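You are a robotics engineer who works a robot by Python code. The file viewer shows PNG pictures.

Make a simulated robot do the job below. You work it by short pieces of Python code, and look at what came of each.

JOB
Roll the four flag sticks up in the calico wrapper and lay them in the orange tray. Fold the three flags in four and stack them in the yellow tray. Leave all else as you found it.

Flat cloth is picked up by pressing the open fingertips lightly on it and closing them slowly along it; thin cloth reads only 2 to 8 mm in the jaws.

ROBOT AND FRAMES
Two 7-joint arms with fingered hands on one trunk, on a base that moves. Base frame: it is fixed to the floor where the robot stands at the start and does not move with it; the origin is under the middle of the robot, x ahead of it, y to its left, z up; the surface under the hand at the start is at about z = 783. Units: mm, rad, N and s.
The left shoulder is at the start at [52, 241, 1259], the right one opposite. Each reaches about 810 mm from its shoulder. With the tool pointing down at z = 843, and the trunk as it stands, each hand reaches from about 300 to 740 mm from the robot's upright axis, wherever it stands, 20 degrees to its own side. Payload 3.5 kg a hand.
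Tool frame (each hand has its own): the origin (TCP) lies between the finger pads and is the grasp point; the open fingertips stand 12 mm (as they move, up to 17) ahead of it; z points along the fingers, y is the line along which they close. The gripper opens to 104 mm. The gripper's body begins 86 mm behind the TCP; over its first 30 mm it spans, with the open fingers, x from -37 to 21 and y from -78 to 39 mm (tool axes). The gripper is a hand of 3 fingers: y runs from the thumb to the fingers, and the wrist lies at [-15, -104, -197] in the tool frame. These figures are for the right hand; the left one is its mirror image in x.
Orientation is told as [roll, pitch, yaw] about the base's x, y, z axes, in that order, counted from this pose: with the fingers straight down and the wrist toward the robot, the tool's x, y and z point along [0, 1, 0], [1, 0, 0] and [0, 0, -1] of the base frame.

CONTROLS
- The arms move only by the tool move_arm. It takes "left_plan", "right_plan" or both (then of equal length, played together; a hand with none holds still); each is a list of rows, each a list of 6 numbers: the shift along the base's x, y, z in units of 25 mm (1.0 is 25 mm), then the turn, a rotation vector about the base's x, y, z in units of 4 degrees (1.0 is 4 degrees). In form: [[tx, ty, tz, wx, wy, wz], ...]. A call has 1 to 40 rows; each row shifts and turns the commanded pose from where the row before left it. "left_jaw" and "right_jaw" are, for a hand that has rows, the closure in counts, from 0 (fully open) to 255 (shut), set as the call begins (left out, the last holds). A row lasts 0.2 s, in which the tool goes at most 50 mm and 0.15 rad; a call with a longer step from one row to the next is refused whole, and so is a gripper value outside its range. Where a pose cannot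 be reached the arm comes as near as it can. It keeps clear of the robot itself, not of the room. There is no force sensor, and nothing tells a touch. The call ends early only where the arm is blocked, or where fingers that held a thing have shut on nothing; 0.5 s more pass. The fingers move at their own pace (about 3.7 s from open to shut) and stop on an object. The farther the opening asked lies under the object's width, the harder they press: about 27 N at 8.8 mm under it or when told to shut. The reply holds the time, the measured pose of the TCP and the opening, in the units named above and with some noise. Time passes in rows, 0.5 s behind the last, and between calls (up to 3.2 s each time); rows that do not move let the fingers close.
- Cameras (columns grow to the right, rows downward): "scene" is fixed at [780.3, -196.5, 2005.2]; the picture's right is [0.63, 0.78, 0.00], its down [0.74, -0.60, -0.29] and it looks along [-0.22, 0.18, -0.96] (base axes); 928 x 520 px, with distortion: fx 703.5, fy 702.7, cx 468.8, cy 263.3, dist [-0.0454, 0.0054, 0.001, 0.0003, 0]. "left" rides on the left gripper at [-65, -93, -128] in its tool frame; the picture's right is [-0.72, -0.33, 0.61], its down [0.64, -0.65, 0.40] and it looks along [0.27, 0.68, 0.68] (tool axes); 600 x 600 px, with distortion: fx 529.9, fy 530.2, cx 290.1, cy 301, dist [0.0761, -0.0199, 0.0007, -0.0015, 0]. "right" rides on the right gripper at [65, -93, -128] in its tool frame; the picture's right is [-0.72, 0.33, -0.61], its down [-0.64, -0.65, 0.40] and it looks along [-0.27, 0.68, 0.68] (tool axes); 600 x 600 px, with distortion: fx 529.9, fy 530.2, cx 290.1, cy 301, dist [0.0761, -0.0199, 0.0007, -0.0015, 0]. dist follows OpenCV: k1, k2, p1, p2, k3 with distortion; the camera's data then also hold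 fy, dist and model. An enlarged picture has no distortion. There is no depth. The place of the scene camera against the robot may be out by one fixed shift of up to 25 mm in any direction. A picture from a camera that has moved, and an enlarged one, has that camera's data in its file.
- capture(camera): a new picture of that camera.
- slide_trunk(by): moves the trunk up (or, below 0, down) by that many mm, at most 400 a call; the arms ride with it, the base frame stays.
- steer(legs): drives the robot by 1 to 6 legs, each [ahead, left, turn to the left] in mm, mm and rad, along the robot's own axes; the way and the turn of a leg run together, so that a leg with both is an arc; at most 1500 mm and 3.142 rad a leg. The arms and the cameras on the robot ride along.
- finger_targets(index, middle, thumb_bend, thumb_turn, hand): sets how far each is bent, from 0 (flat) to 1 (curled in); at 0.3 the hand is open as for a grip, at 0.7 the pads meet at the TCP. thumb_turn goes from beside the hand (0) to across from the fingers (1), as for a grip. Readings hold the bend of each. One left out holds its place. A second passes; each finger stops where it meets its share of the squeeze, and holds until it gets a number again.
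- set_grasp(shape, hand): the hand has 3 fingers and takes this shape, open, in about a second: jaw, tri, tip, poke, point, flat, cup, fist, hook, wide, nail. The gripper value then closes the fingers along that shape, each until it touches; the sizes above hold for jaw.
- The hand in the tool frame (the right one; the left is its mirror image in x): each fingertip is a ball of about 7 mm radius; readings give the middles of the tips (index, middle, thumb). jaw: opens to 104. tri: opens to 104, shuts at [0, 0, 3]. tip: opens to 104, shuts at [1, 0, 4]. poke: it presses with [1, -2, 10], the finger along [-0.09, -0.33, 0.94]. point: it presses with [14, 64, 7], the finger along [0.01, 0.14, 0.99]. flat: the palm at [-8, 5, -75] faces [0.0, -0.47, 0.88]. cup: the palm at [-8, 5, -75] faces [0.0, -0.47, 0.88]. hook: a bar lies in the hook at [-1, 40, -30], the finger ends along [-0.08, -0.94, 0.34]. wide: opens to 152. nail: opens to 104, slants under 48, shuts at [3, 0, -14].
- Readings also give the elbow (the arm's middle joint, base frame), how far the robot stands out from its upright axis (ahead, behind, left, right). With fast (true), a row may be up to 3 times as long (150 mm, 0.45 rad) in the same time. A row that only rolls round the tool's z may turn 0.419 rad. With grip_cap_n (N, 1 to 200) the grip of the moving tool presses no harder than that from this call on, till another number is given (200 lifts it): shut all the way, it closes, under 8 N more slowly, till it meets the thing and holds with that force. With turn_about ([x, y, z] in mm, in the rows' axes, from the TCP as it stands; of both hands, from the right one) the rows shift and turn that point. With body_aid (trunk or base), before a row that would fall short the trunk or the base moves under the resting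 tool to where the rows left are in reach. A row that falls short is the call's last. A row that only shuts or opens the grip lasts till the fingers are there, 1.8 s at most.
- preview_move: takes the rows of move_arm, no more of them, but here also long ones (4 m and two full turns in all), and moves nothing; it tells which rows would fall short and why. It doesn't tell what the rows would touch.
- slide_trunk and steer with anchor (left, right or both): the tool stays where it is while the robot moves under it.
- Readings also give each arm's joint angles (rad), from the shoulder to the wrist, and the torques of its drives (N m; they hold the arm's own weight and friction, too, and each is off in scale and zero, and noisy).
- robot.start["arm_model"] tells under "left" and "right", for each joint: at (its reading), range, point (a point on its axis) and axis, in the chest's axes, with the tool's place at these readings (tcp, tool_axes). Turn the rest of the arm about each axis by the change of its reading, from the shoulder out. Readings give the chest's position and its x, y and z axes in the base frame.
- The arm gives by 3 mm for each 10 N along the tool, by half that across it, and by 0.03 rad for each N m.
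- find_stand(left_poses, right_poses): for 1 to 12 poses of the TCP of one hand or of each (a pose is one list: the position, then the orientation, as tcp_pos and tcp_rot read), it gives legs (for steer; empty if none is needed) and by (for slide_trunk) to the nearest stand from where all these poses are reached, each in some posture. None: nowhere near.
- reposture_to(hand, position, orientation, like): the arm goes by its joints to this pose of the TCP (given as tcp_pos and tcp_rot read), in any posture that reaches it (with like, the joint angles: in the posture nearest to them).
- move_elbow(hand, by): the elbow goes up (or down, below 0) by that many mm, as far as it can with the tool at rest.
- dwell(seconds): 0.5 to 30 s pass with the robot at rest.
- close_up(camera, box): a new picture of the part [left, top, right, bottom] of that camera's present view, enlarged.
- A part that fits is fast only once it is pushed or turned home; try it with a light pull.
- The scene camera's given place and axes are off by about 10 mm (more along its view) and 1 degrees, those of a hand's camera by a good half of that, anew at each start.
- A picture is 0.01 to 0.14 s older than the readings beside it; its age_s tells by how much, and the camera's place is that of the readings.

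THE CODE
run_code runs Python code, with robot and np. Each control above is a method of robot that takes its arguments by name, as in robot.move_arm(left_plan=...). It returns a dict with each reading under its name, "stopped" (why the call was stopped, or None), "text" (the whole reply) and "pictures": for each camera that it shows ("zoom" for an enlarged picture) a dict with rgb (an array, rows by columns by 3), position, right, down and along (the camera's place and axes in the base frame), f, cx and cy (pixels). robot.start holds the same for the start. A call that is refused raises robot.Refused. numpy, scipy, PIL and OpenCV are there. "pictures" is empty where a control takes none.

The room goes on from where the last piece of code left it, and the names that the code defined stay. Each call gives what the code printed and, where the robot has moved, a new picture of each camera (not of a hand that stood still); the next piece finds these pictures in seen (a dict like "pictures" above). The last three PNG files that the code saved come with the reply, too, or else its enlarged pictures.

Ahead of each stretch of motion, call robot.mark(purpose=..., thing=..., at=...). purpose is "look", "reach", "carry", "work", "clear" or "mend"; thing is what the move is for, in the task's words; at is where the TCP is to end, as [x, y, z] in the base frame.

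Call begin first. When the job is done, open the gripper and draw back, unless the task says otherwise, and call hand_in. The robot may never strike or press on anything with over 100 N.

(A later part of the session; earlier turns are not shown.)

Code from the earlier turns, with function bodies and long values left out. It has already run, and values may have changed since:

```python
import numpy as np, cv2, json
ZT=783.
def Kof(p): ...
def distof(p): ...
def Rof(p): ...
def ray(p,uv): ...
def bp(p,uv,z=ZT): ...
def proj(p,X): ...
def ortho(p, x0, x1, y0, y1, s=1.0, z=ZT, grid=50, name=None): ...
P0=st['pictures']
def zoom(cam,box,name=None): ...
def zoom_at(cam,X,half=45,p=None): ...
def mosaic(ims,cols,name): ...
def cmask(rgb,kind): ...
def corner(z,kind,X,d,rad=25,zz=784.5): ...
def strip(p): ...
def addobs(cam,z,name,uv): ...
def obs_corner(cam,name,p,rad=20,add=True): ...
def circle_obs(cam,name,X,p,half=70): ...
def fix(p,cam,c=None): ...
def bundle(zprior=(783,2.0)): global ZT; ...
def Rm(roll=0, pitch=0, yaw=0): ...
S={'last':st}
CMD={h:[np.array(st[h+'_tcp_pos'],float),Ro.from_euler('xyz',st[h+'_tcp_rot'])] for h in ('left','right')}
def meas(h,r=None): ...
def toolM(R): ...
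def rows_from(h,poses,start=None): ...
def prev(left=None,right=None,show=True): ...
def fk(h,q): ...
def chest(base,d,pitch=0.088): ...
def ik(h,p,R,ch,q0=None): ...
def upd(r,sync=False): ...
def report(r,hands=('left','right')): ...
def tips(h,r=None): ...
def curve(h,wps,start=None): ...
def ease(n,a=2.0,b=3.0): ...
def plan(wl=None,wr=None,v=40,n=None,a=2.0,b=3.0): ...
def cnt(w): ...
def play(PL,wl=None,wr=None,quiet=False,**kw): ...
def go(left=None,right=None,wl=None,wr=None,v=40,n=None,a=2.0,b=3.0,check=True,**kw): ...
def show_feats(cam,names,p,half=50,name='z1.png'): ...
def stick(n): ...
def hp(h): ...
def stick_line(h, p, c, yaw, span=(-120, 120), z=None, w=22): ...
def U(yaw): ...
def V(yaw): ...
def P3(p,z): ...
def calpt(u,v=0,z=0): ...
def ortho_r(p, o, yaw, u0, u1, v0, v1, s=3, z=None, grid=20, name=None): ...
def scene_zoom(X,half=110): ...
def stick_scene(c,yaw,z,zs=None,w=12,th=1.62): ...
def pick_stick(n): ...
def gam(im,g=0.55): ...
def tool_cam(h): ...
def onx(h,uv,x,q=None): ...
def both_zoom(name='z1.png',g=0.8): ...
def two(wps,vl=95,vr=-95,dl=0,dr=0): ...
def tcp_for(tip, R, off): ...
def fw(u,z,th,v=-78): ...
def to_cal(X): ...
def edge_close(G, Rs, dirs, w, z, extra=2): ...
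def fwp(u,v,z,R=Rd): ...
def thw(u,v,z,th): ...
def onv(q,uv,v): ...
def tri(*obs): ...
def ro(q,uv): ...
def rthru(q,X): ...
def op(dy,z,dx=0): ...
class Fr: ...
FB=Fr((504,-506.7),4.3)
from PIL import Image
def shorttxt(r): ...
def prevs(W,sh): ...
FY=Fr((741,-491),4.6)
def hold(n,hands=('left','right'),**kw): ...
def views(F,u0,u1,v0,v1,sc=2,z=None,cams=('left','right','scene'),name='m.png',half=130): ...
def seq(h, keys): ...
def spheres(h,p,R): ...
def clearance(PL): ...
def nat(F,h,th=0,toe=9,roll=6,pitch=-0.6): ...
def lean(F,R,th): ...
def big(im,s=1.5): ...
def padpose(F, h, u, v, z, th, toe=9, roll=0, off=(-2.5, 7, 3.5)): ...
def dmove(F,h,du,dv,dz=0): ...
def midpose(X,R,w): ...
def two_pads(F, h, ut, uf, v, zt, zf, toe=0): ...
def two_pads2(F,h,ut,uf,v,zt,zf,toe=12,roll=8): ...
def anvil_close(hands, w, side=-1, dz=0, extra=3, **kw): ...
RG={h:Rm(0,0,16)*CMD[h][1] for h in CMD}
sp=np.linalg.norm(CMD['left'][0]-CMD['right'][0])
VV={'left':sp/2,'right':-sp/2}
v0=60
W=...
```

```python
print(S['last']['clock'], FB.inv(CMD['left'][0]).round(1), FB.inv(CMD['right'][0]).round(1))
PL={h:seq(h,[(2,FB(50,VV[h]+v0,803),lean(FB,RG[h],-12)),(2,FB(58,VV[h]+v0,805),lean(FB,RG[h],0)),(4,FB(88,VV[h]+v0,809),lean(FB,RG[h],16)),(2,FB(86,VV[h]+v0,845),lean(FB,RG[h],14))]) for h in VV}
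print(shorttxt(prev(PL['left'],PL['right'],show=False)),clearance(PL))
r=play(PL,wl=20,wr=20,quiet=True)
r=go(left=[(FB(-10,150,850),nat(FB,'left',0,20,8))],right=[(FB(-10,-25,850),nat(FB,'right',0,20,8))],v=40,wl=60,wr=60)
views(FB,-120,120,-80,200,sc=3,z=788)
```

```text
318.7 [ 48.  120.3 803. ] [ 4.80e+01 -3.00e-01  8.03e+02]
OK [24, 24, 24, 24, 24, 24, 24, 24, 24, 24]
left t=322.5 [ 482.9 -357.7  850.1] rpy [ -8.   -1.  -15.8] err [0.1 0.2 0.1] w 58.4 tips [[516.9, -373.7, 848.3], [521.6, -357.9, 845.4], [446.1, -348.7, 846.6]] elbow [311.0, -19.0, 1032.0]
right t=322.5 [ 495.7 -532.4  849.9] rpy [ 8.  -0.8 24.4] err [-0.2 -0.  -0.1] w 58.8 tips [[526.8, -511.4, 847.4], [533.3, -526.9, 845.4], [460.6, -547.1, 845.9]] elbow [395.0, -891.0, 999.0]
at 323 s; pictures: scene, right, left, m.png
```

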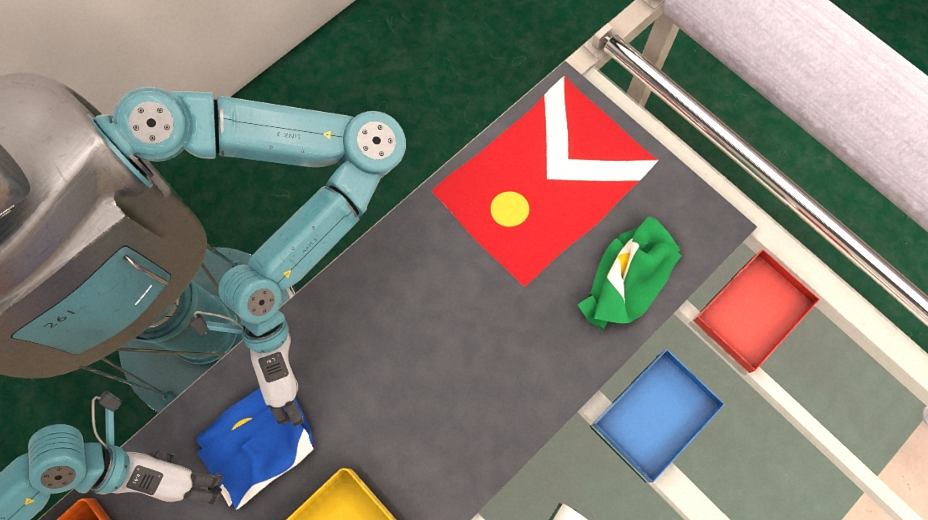

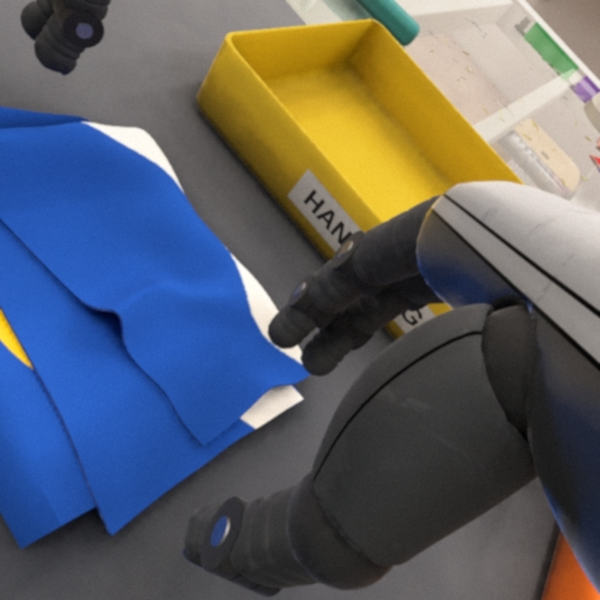

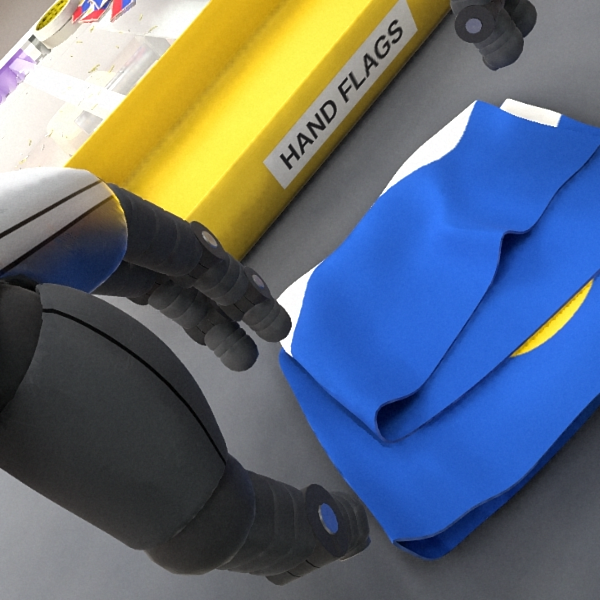

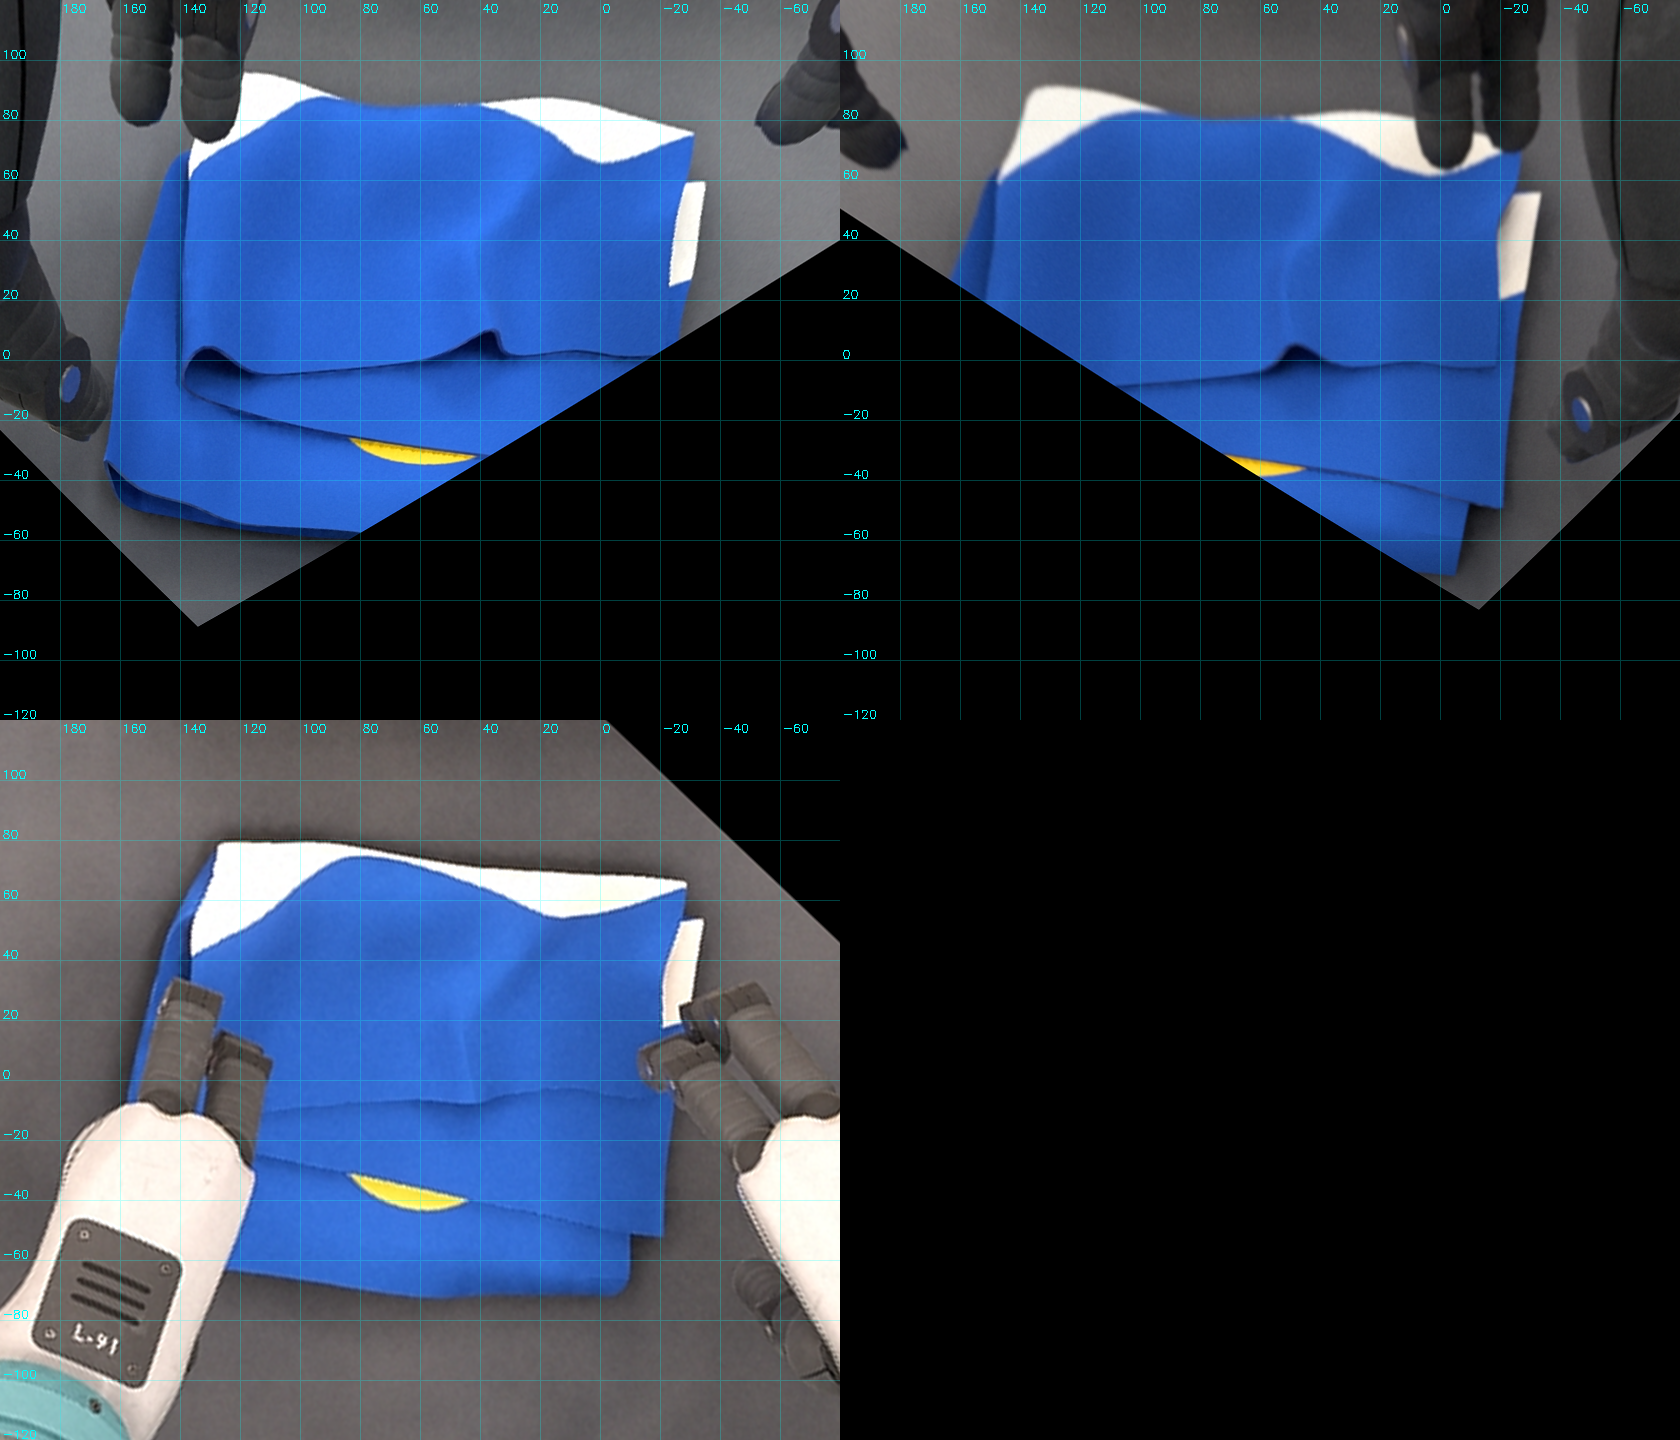

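```python
def thumbpose(F,h,u,v,z,w,th=10,toe=12,roll=6):
    R=nat(F,h,th,toe,roll,0); return (tcp_for(F(u,v,z),R,(0,-(w/2+7.3),3.2)),R)
robot.mark(purpose='mend',thing='blue flag, square the layers on the mat',at=FB(-10,5,802).tolist())
r=go(left=[thumbpose(FB,'left',8,126,815,59),thumbpose(FB,'left',10,122,793.4,59)],right=[thumbpose(FB,'right',10,-8,815,59),thumbpose(FB,'right',12,-3,793.4,59)],v=25)
print(FB.inv(tips('left')).round(1),FB.inv(tips('right')).round(1))
PL={'left':seq('left',[(6,*thumbpose(FB,'left',-16,138,793.4,59))]),'right':seq('right',[(6,*thumbpose(FB,'right',-28,2,793.4,59))])}
r=play(PL)
views(FB,-120,120,-80,200,sc=3,z=788)
```

```text
left t=324.4 [ 540.1 -389.2  804.1] rpy [-3.9 -9.7 -8. ] err [-0.1 -0.2  1.3] w 58.8 tips [[575.9, -400.2, 807.5], [578.7, -383.8, 805.9], [503.4, -385.2, 794.8]] elbow [338.0, -71.0, 987.0]
right t=324.4 [ 550.2 -499.2  804.4] rpy [ 4.1 -9.7 16.6] err [-0.3 -0.3  1.6] w 59.2 tips [[584.0, -482.8, 807.2], [588.5, -499.1, 806.3], [514.6, -510.6, 794.5]] elbow [398.0, -844.0, 962.0]
[[ 79.7 100.8 807.5]
 [ 83.7 116.9 805.9]
 [  8.5 121.2 794.8]] [[ 81.5  17.8 807.2]
 [ 84.8   1.3 806.3]
 [ 10.3  -4.7 794.5]]
left t=326.2 [ 513.4 -375.6  804. ] rpy [-4.  -9.8 -7.9] err [ 0.3 -0.6  1.2] w 59.6 tips [[549.2, -386.5, 807.4], [552.0, -370.1, 805.8], [475.5, -371.2, 796.5]] elbow [321.0, -55.0, 986.0]
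right t=326.2 [ 511.4 -496.3  804.4] rpy [ 4.2 -9.8 16.5] err [1.2 0.6 1.6] w 59.6 tips [[545.2, -480.0, 807.3], [549.7, -496.2, 806.4], [476.4, -505.7, 796.1]] elbow [390.0, -842.0, 951.0]
at 326 s; pictures: scene, right, left, m.png
```

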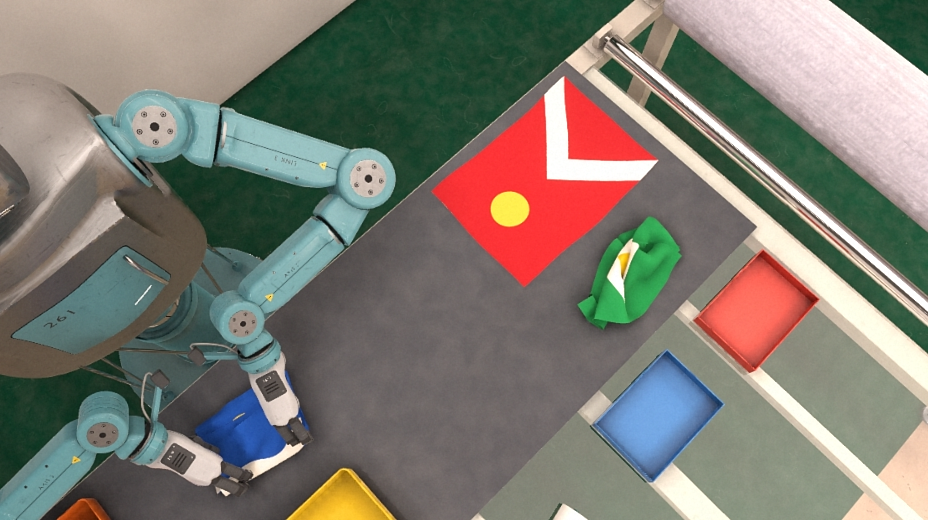

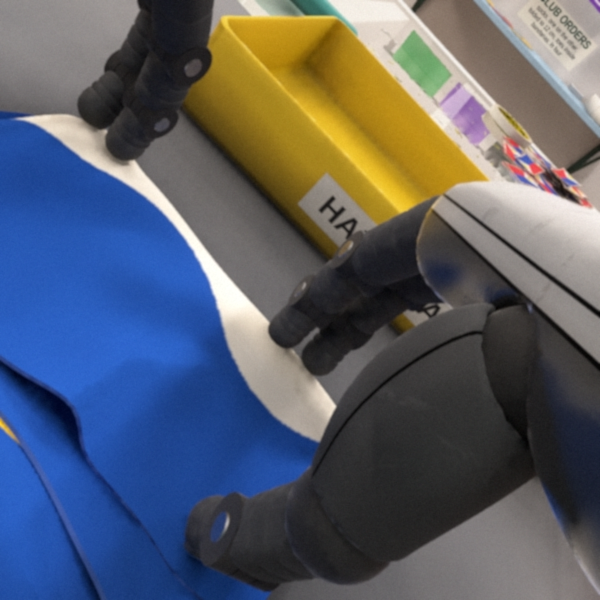

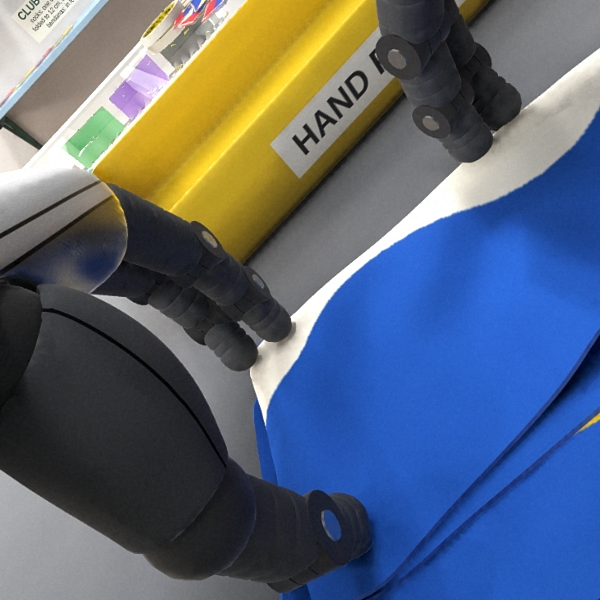

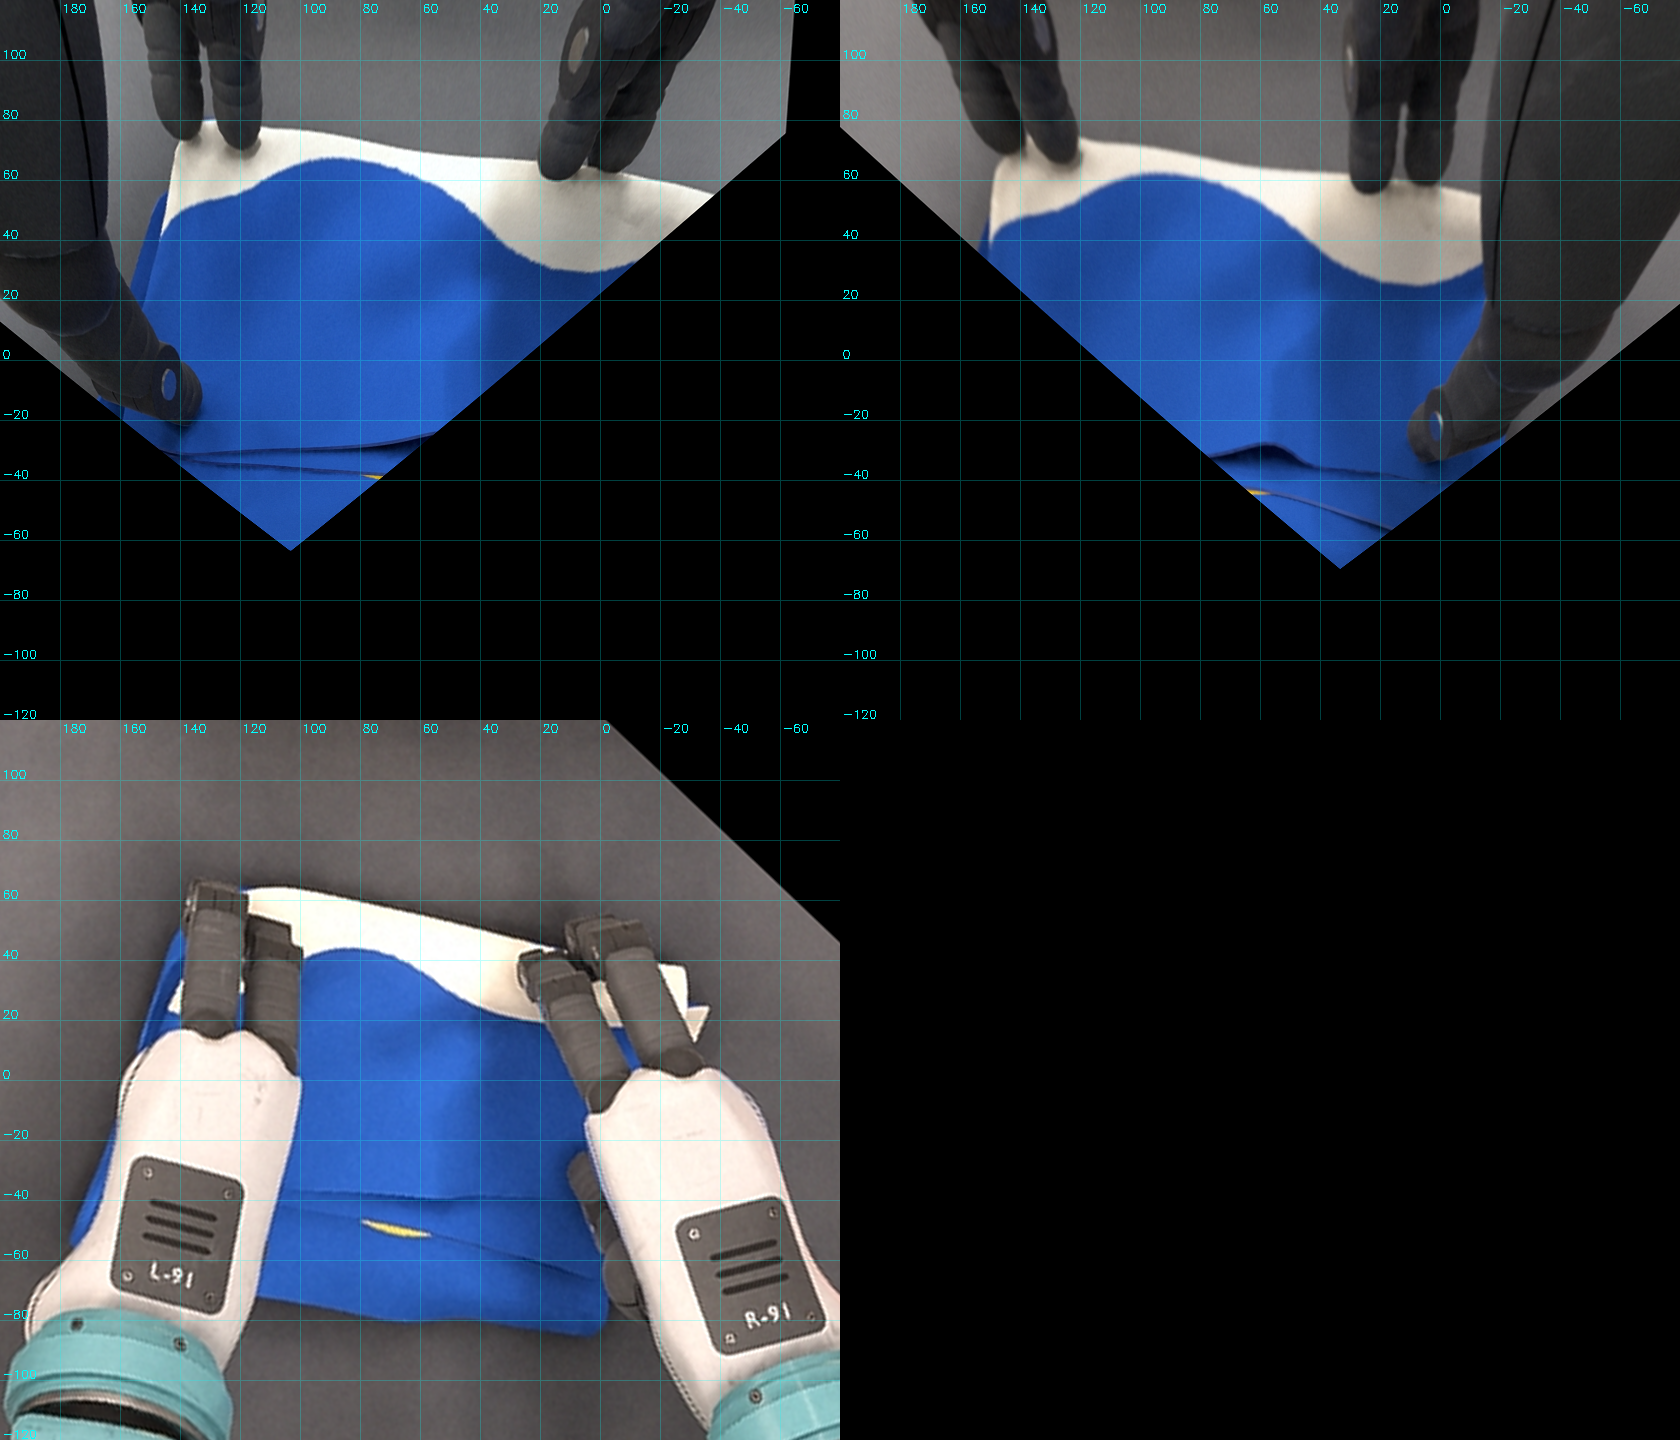

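```python
robot.mark(purpose='clear',thing='blue flag',at=FB(60,-20,930).tolist())
W={'left':[(dmove(FB,'left',5,0,45),CMD['left'][1]),(FB(-40,190,930),FB.side('left',0)*Rm(0,0,0))],
   'right':[(dmove(FB,'right',5,0,45),CMD['right'][1]),(FB(95,-20,930),FB.side('right',0))]}
PL=plan(W['left'],W['right'],v=45); print(clearance(PL))
r=go(W['left'],W['right'],v=45,wl=70,wr=70)
pr=fix(hp('right'),'right'); ps=fix(hp('scene'),'scene')
z1=fix(zoom('right',[300,0,600,300]),'right'); Image.fromarray(gam(z1['rgb'])).save('z.png')
views(FB,-120,120,-80,200,sc=3,z=788,cams=('scene',),half=70)
```

```text
[17, 17, 42, 74, 77, 81, 86, 93, 101, 111, 123, 134, 141, 143]
left t=329.4 [ 450.  -320.1  930.2] rpy [ -0.   -0.7 -85.7] err [0.1 0.1 0.2] w 69.2 tips [[447.7, -362.7, 927.0], [463.2, -361.7, 926.4], [446.9, -276.4, 927.2]] elbow [292.0, 12.0, 1103.0]
right t=329.4 [ 600.  -520.2  930.6] rpy [ 0.  -0.4 94.2] err [-0.2 -0.7  0.6] w 71.6 tips [[591.3, -478.4, 927.0], [607.2, -477.1, 927.0], [603.3, -563.4, 927.0]] elbow [453.0, -840.0, 1072.0]
at 329 s; pictures: scene, right, left, z.png, m.png
```

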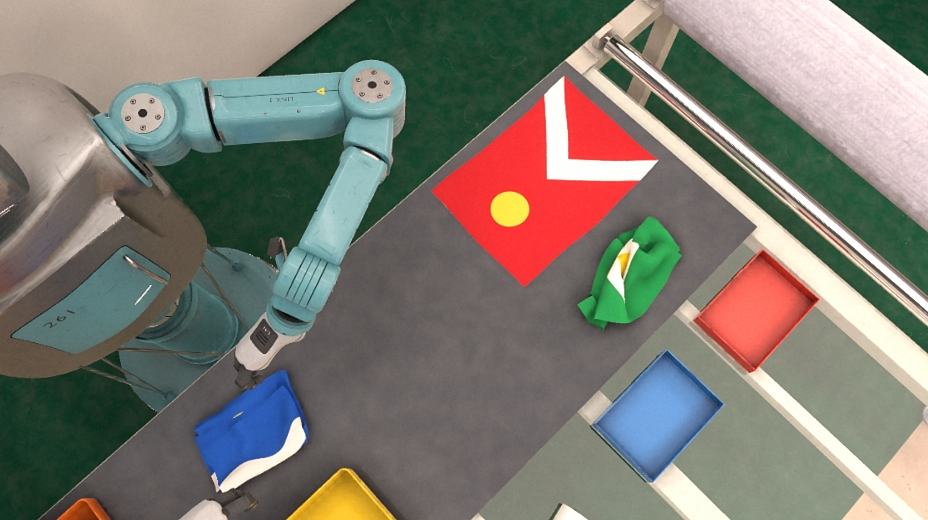

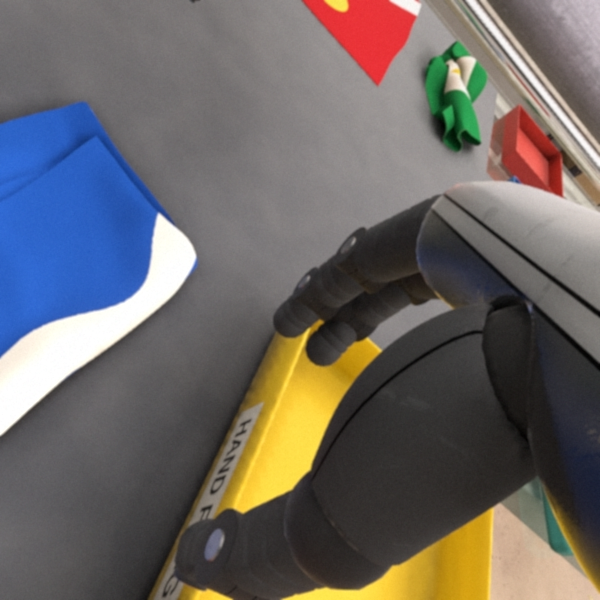

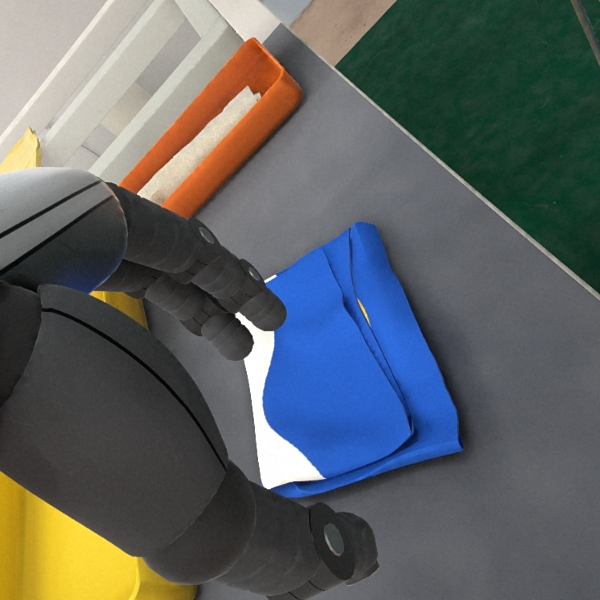

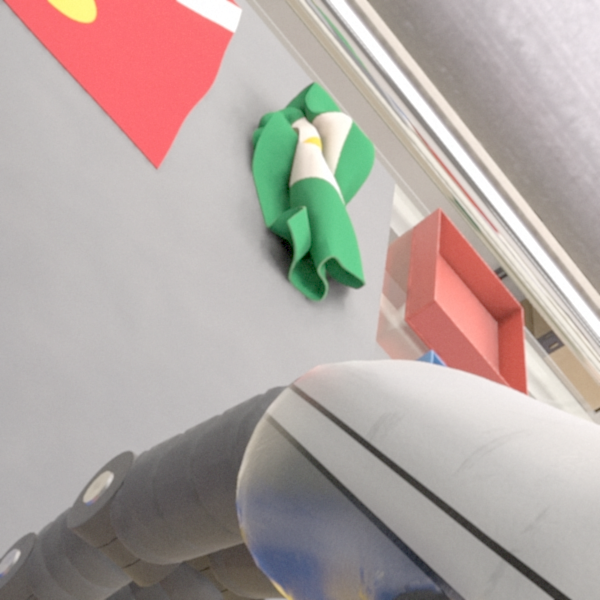

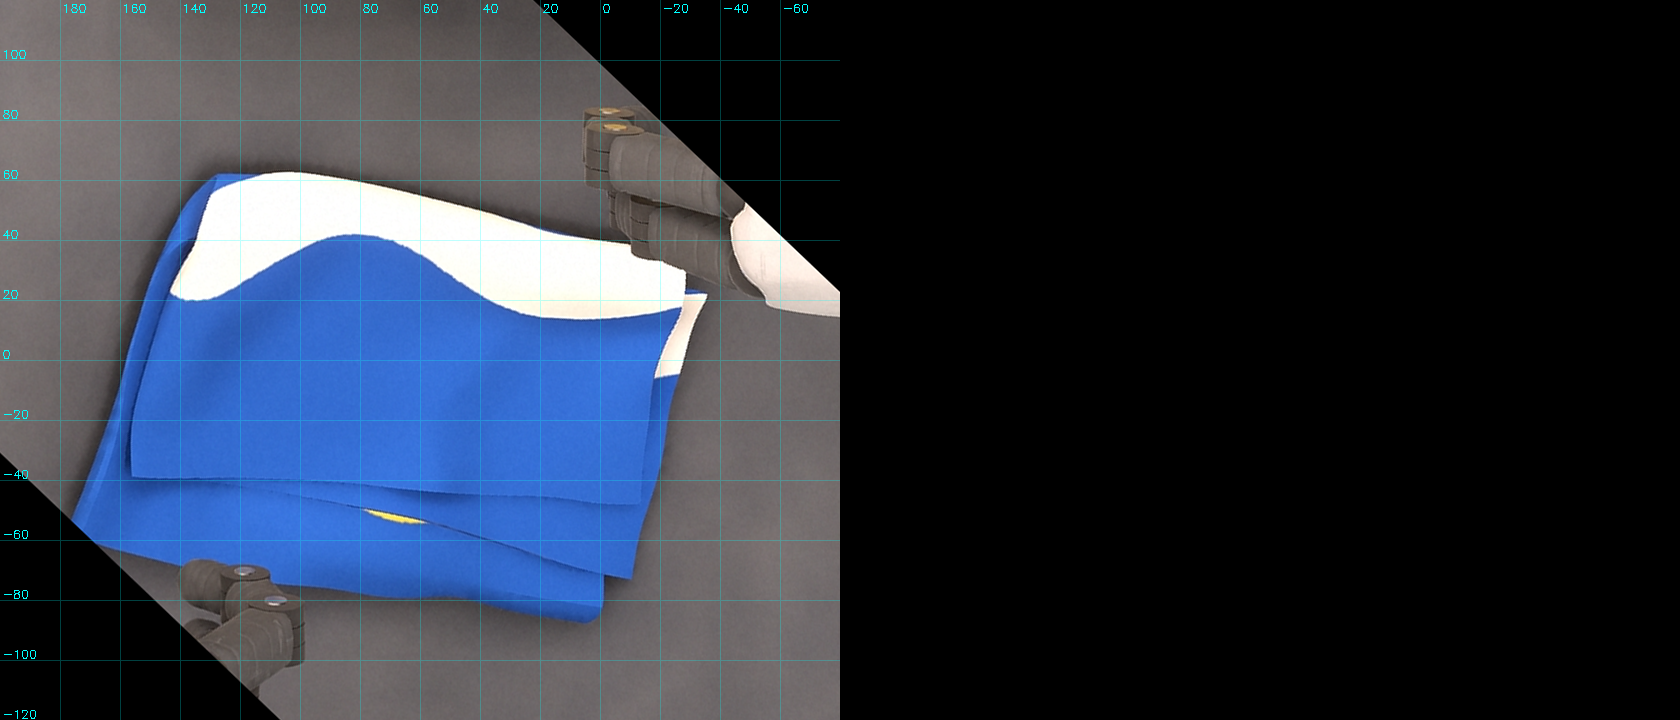

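```python
def plane(p,a,b):
    o=np.array(p['position']); n=np.cross(ray(p,a)[0],ray(p,b)[0]); return o,n/np.linalg.norm(n)
def line_x(pa,pb,x):
    A=np.array([pa[1],pb[1],[1,0,0]]); return np.linalg.solve(A,[pa[1]@pa[0],pb[1]@pb[0],x])
pc=plane(ps,(615,50),(920,318)); pcz=plane(z1,(335,0),(600,345))
print('chrome',line_x(pc,pcz,400).round(0),line_x(pc,pcz,800).round(0))
pf1=plane(ps,(668,18),(925,228)); pf2=plane(ps,(832,0),(925,76))
for z in (700,780,850,920):
    print(z,bp(ps,(700,45),z).round(0),bp(ps,(850,15),z).round(0),bp(ps,(668,10),z).round(0))
pfz=plane(z1,(372,0),(600,290)); print('roll underside/near',line_x(pf1,pfz,600).round(0))
z2=fix(zoom('right',[420,0,600,180]),'right')
Image.fromarray(pr['rgb']).resize((1200,1200),Image.LANCZOS).save('z.png')
print([ (k,P0[k]['position']) for k in P0])
mosaic([P0['left']['rgb'],P0['right']['rgb']],2,'m.png')
```

```text
chrome [400. 514. 830.] [800. 545. 824.]
700 [[402. 740. 700.]] [[ 555. 1056.  700.]] [[294. 749. 700.]]
780 [[425. 682. 780.]] [[569. 978. 780.]] [[324. 691. 780.]]
850 [[445. 632. 850.]] [[581. 910. 850.]] [[350. 640. 850.]]
920 [[465. 581. 920.]] [[593. 842. 920.]] [[376. 588. 920.]]
roll underside/near [600. 667. 824.]
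[('scene', array([ 780.3, -196.5, 2005.2])), ('right', array([ 335.1, -136.2, 1080.6])), ('left', array([ 288.5,   86.2, 1127.5]))]
at 329 s; pictures: z.png, m.png
```

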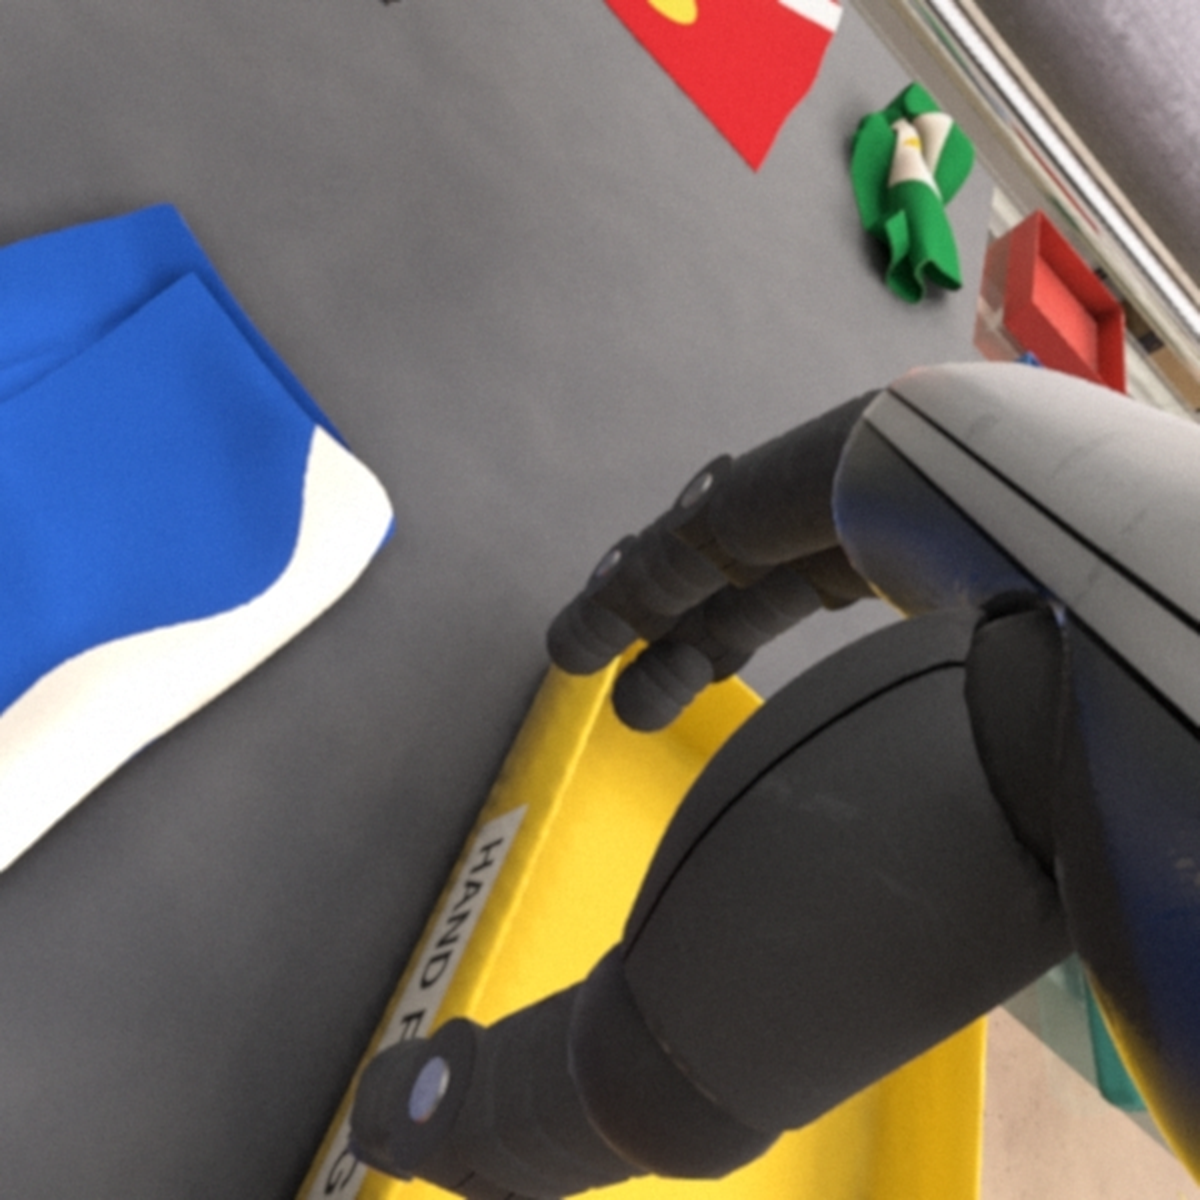

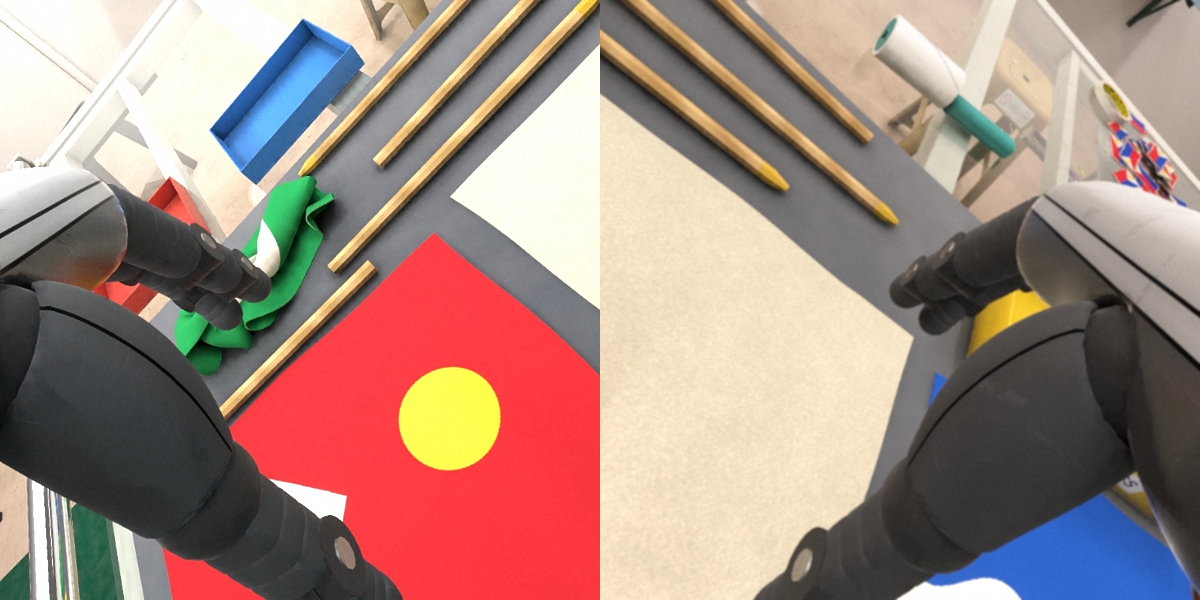

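```python
ps=scene_zoom(P3((442,251),ZT),125)
m=cmask(ps['rgb'],'red')
FR=Fr((442,251),4.7)
im=FR.view(ps,-150,150,-210,210,sc=3,z=ZT+1); Image.fromarray(im).save('m.png')
```

```text
at 329 s; pictures: m.png
```

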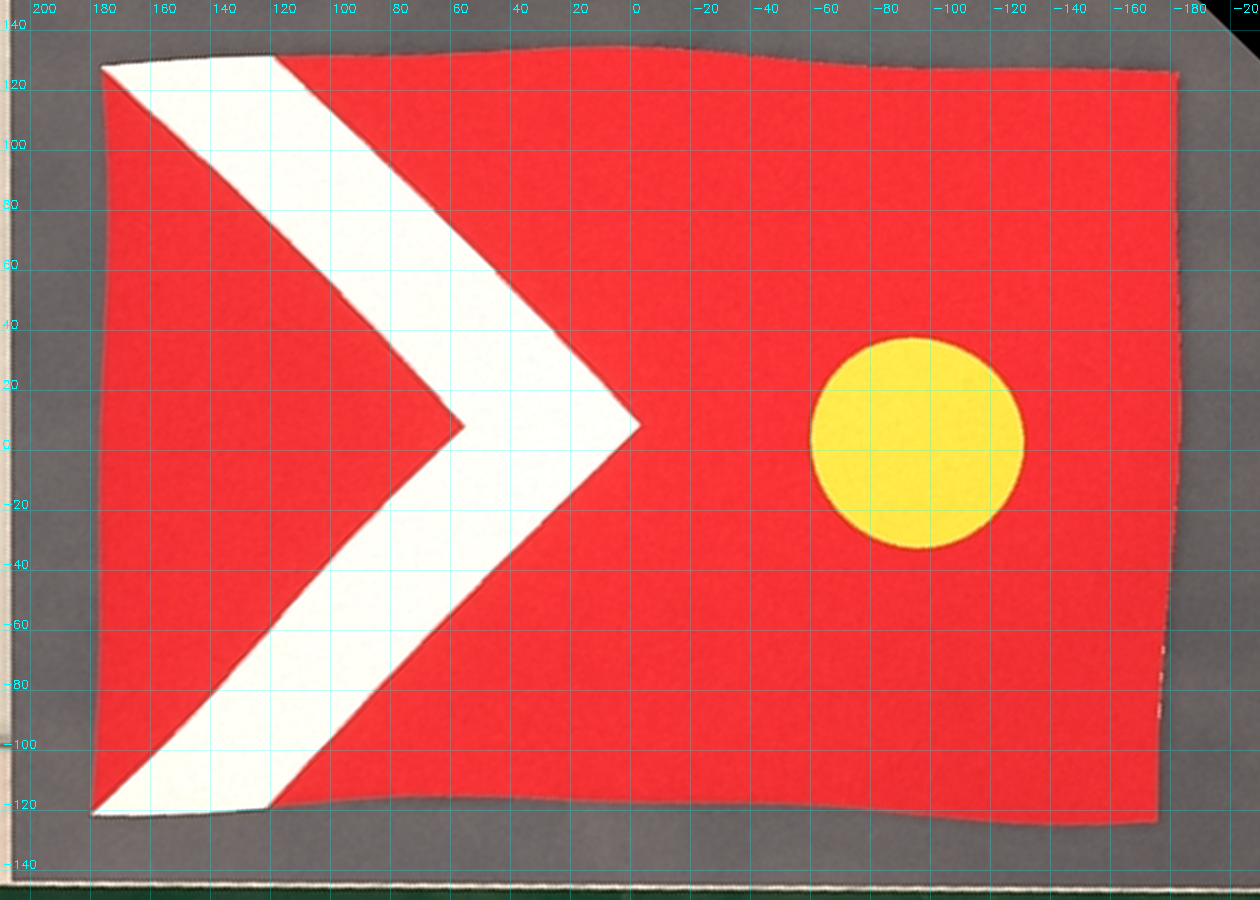

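```python
def steer_to(x,y,hd=None,**kw):
    bx,by,bh=S['last']['robot x, y, heading']; d=np.array([x-bx,y-by])
    leg=[float(d@[np.cos(bh),np.sin(bh)]),float(d@[-np.sin(bh),np.cos(bh)]),0.0 if hd is None else hd-bh]
    r=robot.steer(legs=[leg],**kw); upd(r,True)
    print('leg',np.round(leg,2),'->',r['robot x, y, heading'],r.get('stopped')); report(r); return r
robot.mark(purpose='reach',thing='red flag',at=FR(100,-10,794).tolist())
r=steer_to(20,170)
UU={'right':100,'left':-87}; V0={'right':-10.5,'left':-6}
W={h:[(FR(UU[h],V0[h],830),FR.side(h,0)),(FR(UU[h],V0[h],793.5),FR.side(h,0)),(FR(UU[h],-80,900),FR.side(h,0)),(FR(UU[h],-235,955),FR.side(h,0)),(FR(UU[h],-130,860),FR.side(h,15)),(FR(UU[h],-50,802),FR.side(h,30)),(FR(UU[h],-20,830),FR.side(h,20))] for h in UU}
print(prevs(W,(0,0)))
```

```text
leg [ -8.05 669.16   0.  ] -> [22.6, 156.9, 0.073] None
left t=333.1 [396.2 335.7 930. ] rpy [ -0.1  -0.7 -85.4] err [0. 0. 0.] w 69.2 tips [[394.1, 293.1, 926.8], [409.7, 294.2, 926.2], [392.9, 379.3, 927.0]] elbow [237.0, 668.0, 1103.0]
right t=333.1 [547.  136.5 930.1] rpy [ 0.  -0.4 94.3] err [0. 0. 0.] w 71.6 tips [[538.2, 178.3, 926.5], [554.1, 179.6, 926.5], [550.4, 93.4, 926.5]] elbow [400.0, -183.0, 1072.0]
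OK
at 333 s; pictures: scene, right, left
```

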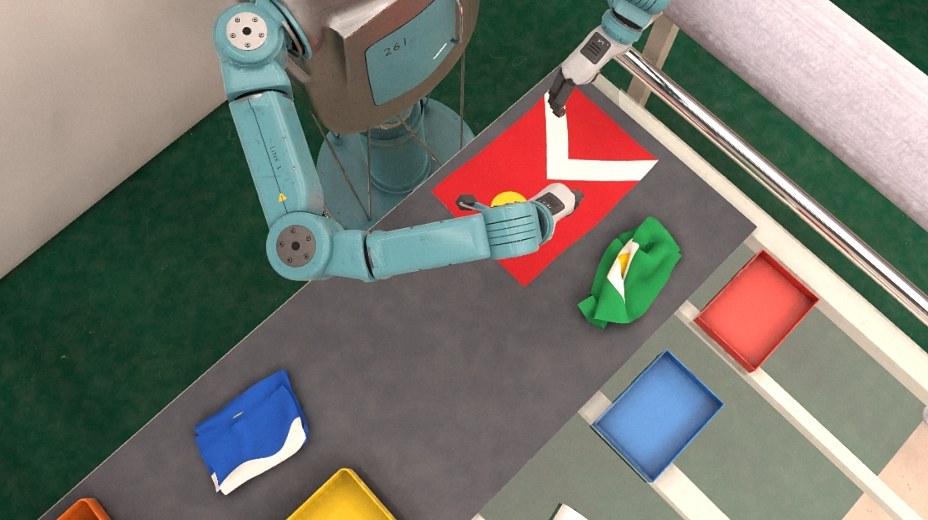

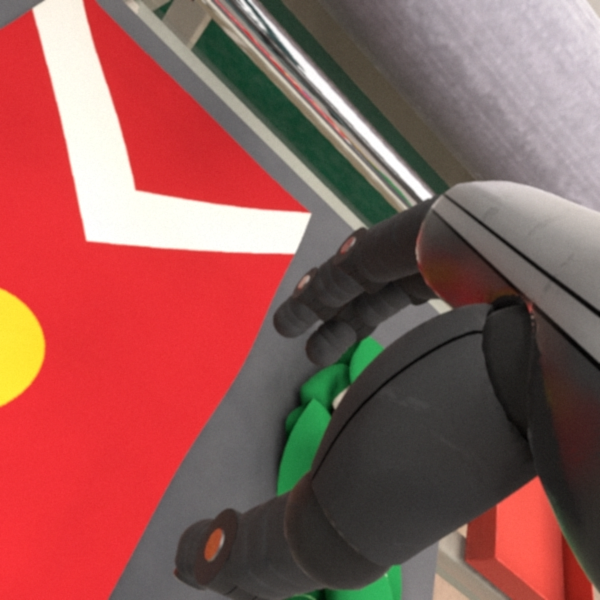

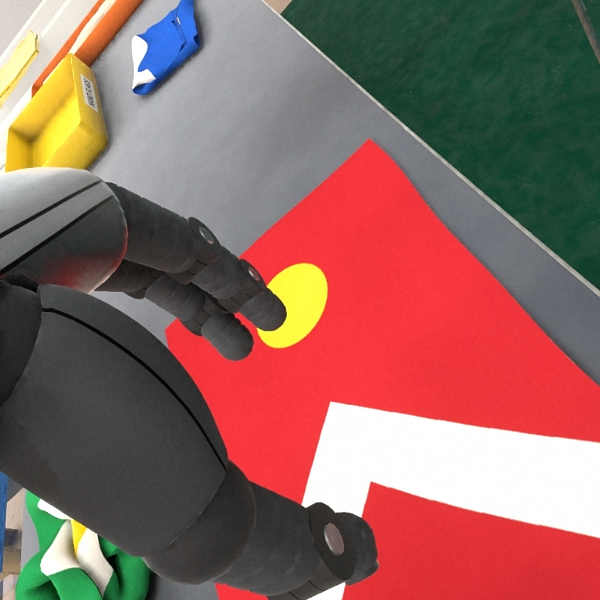

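```python
views(FR,-150,150,-210,210,sc=2,z=ZT+1,cams=('left','right'))
```

```text
at 333 s; pictures: m.png
```

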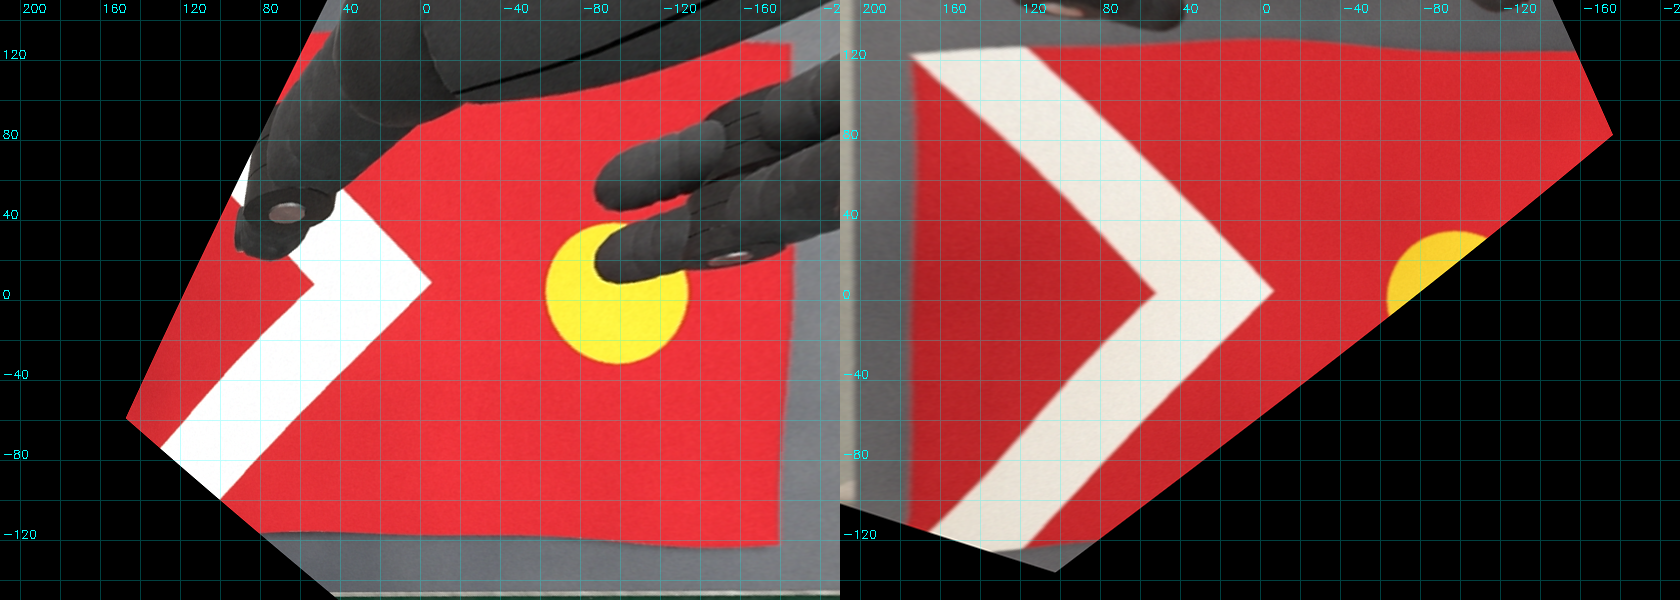

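```python
UU={'right':99,'left':-88}; V0={'right':-13,'left':-8.5}
W={'left':[(FR(UU['left'],V0['left']+4,835),FR.side('left',0,-0.4)),(FR(UU['left'],V0['left'],793.6),FR.side('left',0,-0.4))],
   'right':[(FR(UU['right'],V0['right']-4,835),FR.side('right',0,-0.3)),(FR(UU['right'],V0['right'],793.6),FR.side('right',0,-0.3))]}
r=go(W['left'],W['right'],v=35)
r=hold(12,wl=0,wr=0,grip_cap_n=10)
print(r['left_fingertips'],r['right_fingertips'])
views(FR,-150,150,-210,210,sc=2,z=ZT+1)
```

```text
left t=335.0 [355.2 235.2 794.9] rpy [  0.2  -0.4 -85.4] err [ 0.2 -0.1  1.3] w 69.0 tips [[353.1, 192.6, 791.5], [368.7, 193.7, 790.9], [351.9, 278.9, 792.1]] elbow [284.0, 609.0, 1023.0]
right t=335.0 [541.8 247.2 794.7] rpy [ 0.1 -0.4 94.8] err [0.1 1.  1.1] w 71.6 tips [[532.7, 288.9, 791.1], [548.5, 290.3, 791.1], [545.5, 204.1, 791.1]] elbow [401.0, -82.0, 1011.0]
left t=340.8 [355.7 235.  796.5] rpy [  0.4  -0.5 -85.4] err [ 0.7 -0.3  2.9] w 0.0 tips [[349.7, 229.5, 791.3], [365.4, 232.5, 792.7], [355.8, 246.3, 792.2]] elbow [284.0, 609.0, 1024.0]
right t=340.8 [540.6 246.9 795.4] rpy [ 0.2 -0.2 94.8] err [-1.1  0.7  1.8] w 0.0 tips [[536.0, 249.8, 791.3], [551.4, 249.5, 791.7], [541.6, 236.6, 793.5]] elbow [401.0, -82.0, 1012.0]
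[[-6.5, 4.9, 5.2], [9.4, 3.2, 3.9], [1.0, -11.3, 4.2]] [[4.3, 3.3, 4.1], [-11.0, 1.7, 3.7], [-0.1, -10.4, 1.9]]
at 341 s; pictures: scene, right, left, m.png
```

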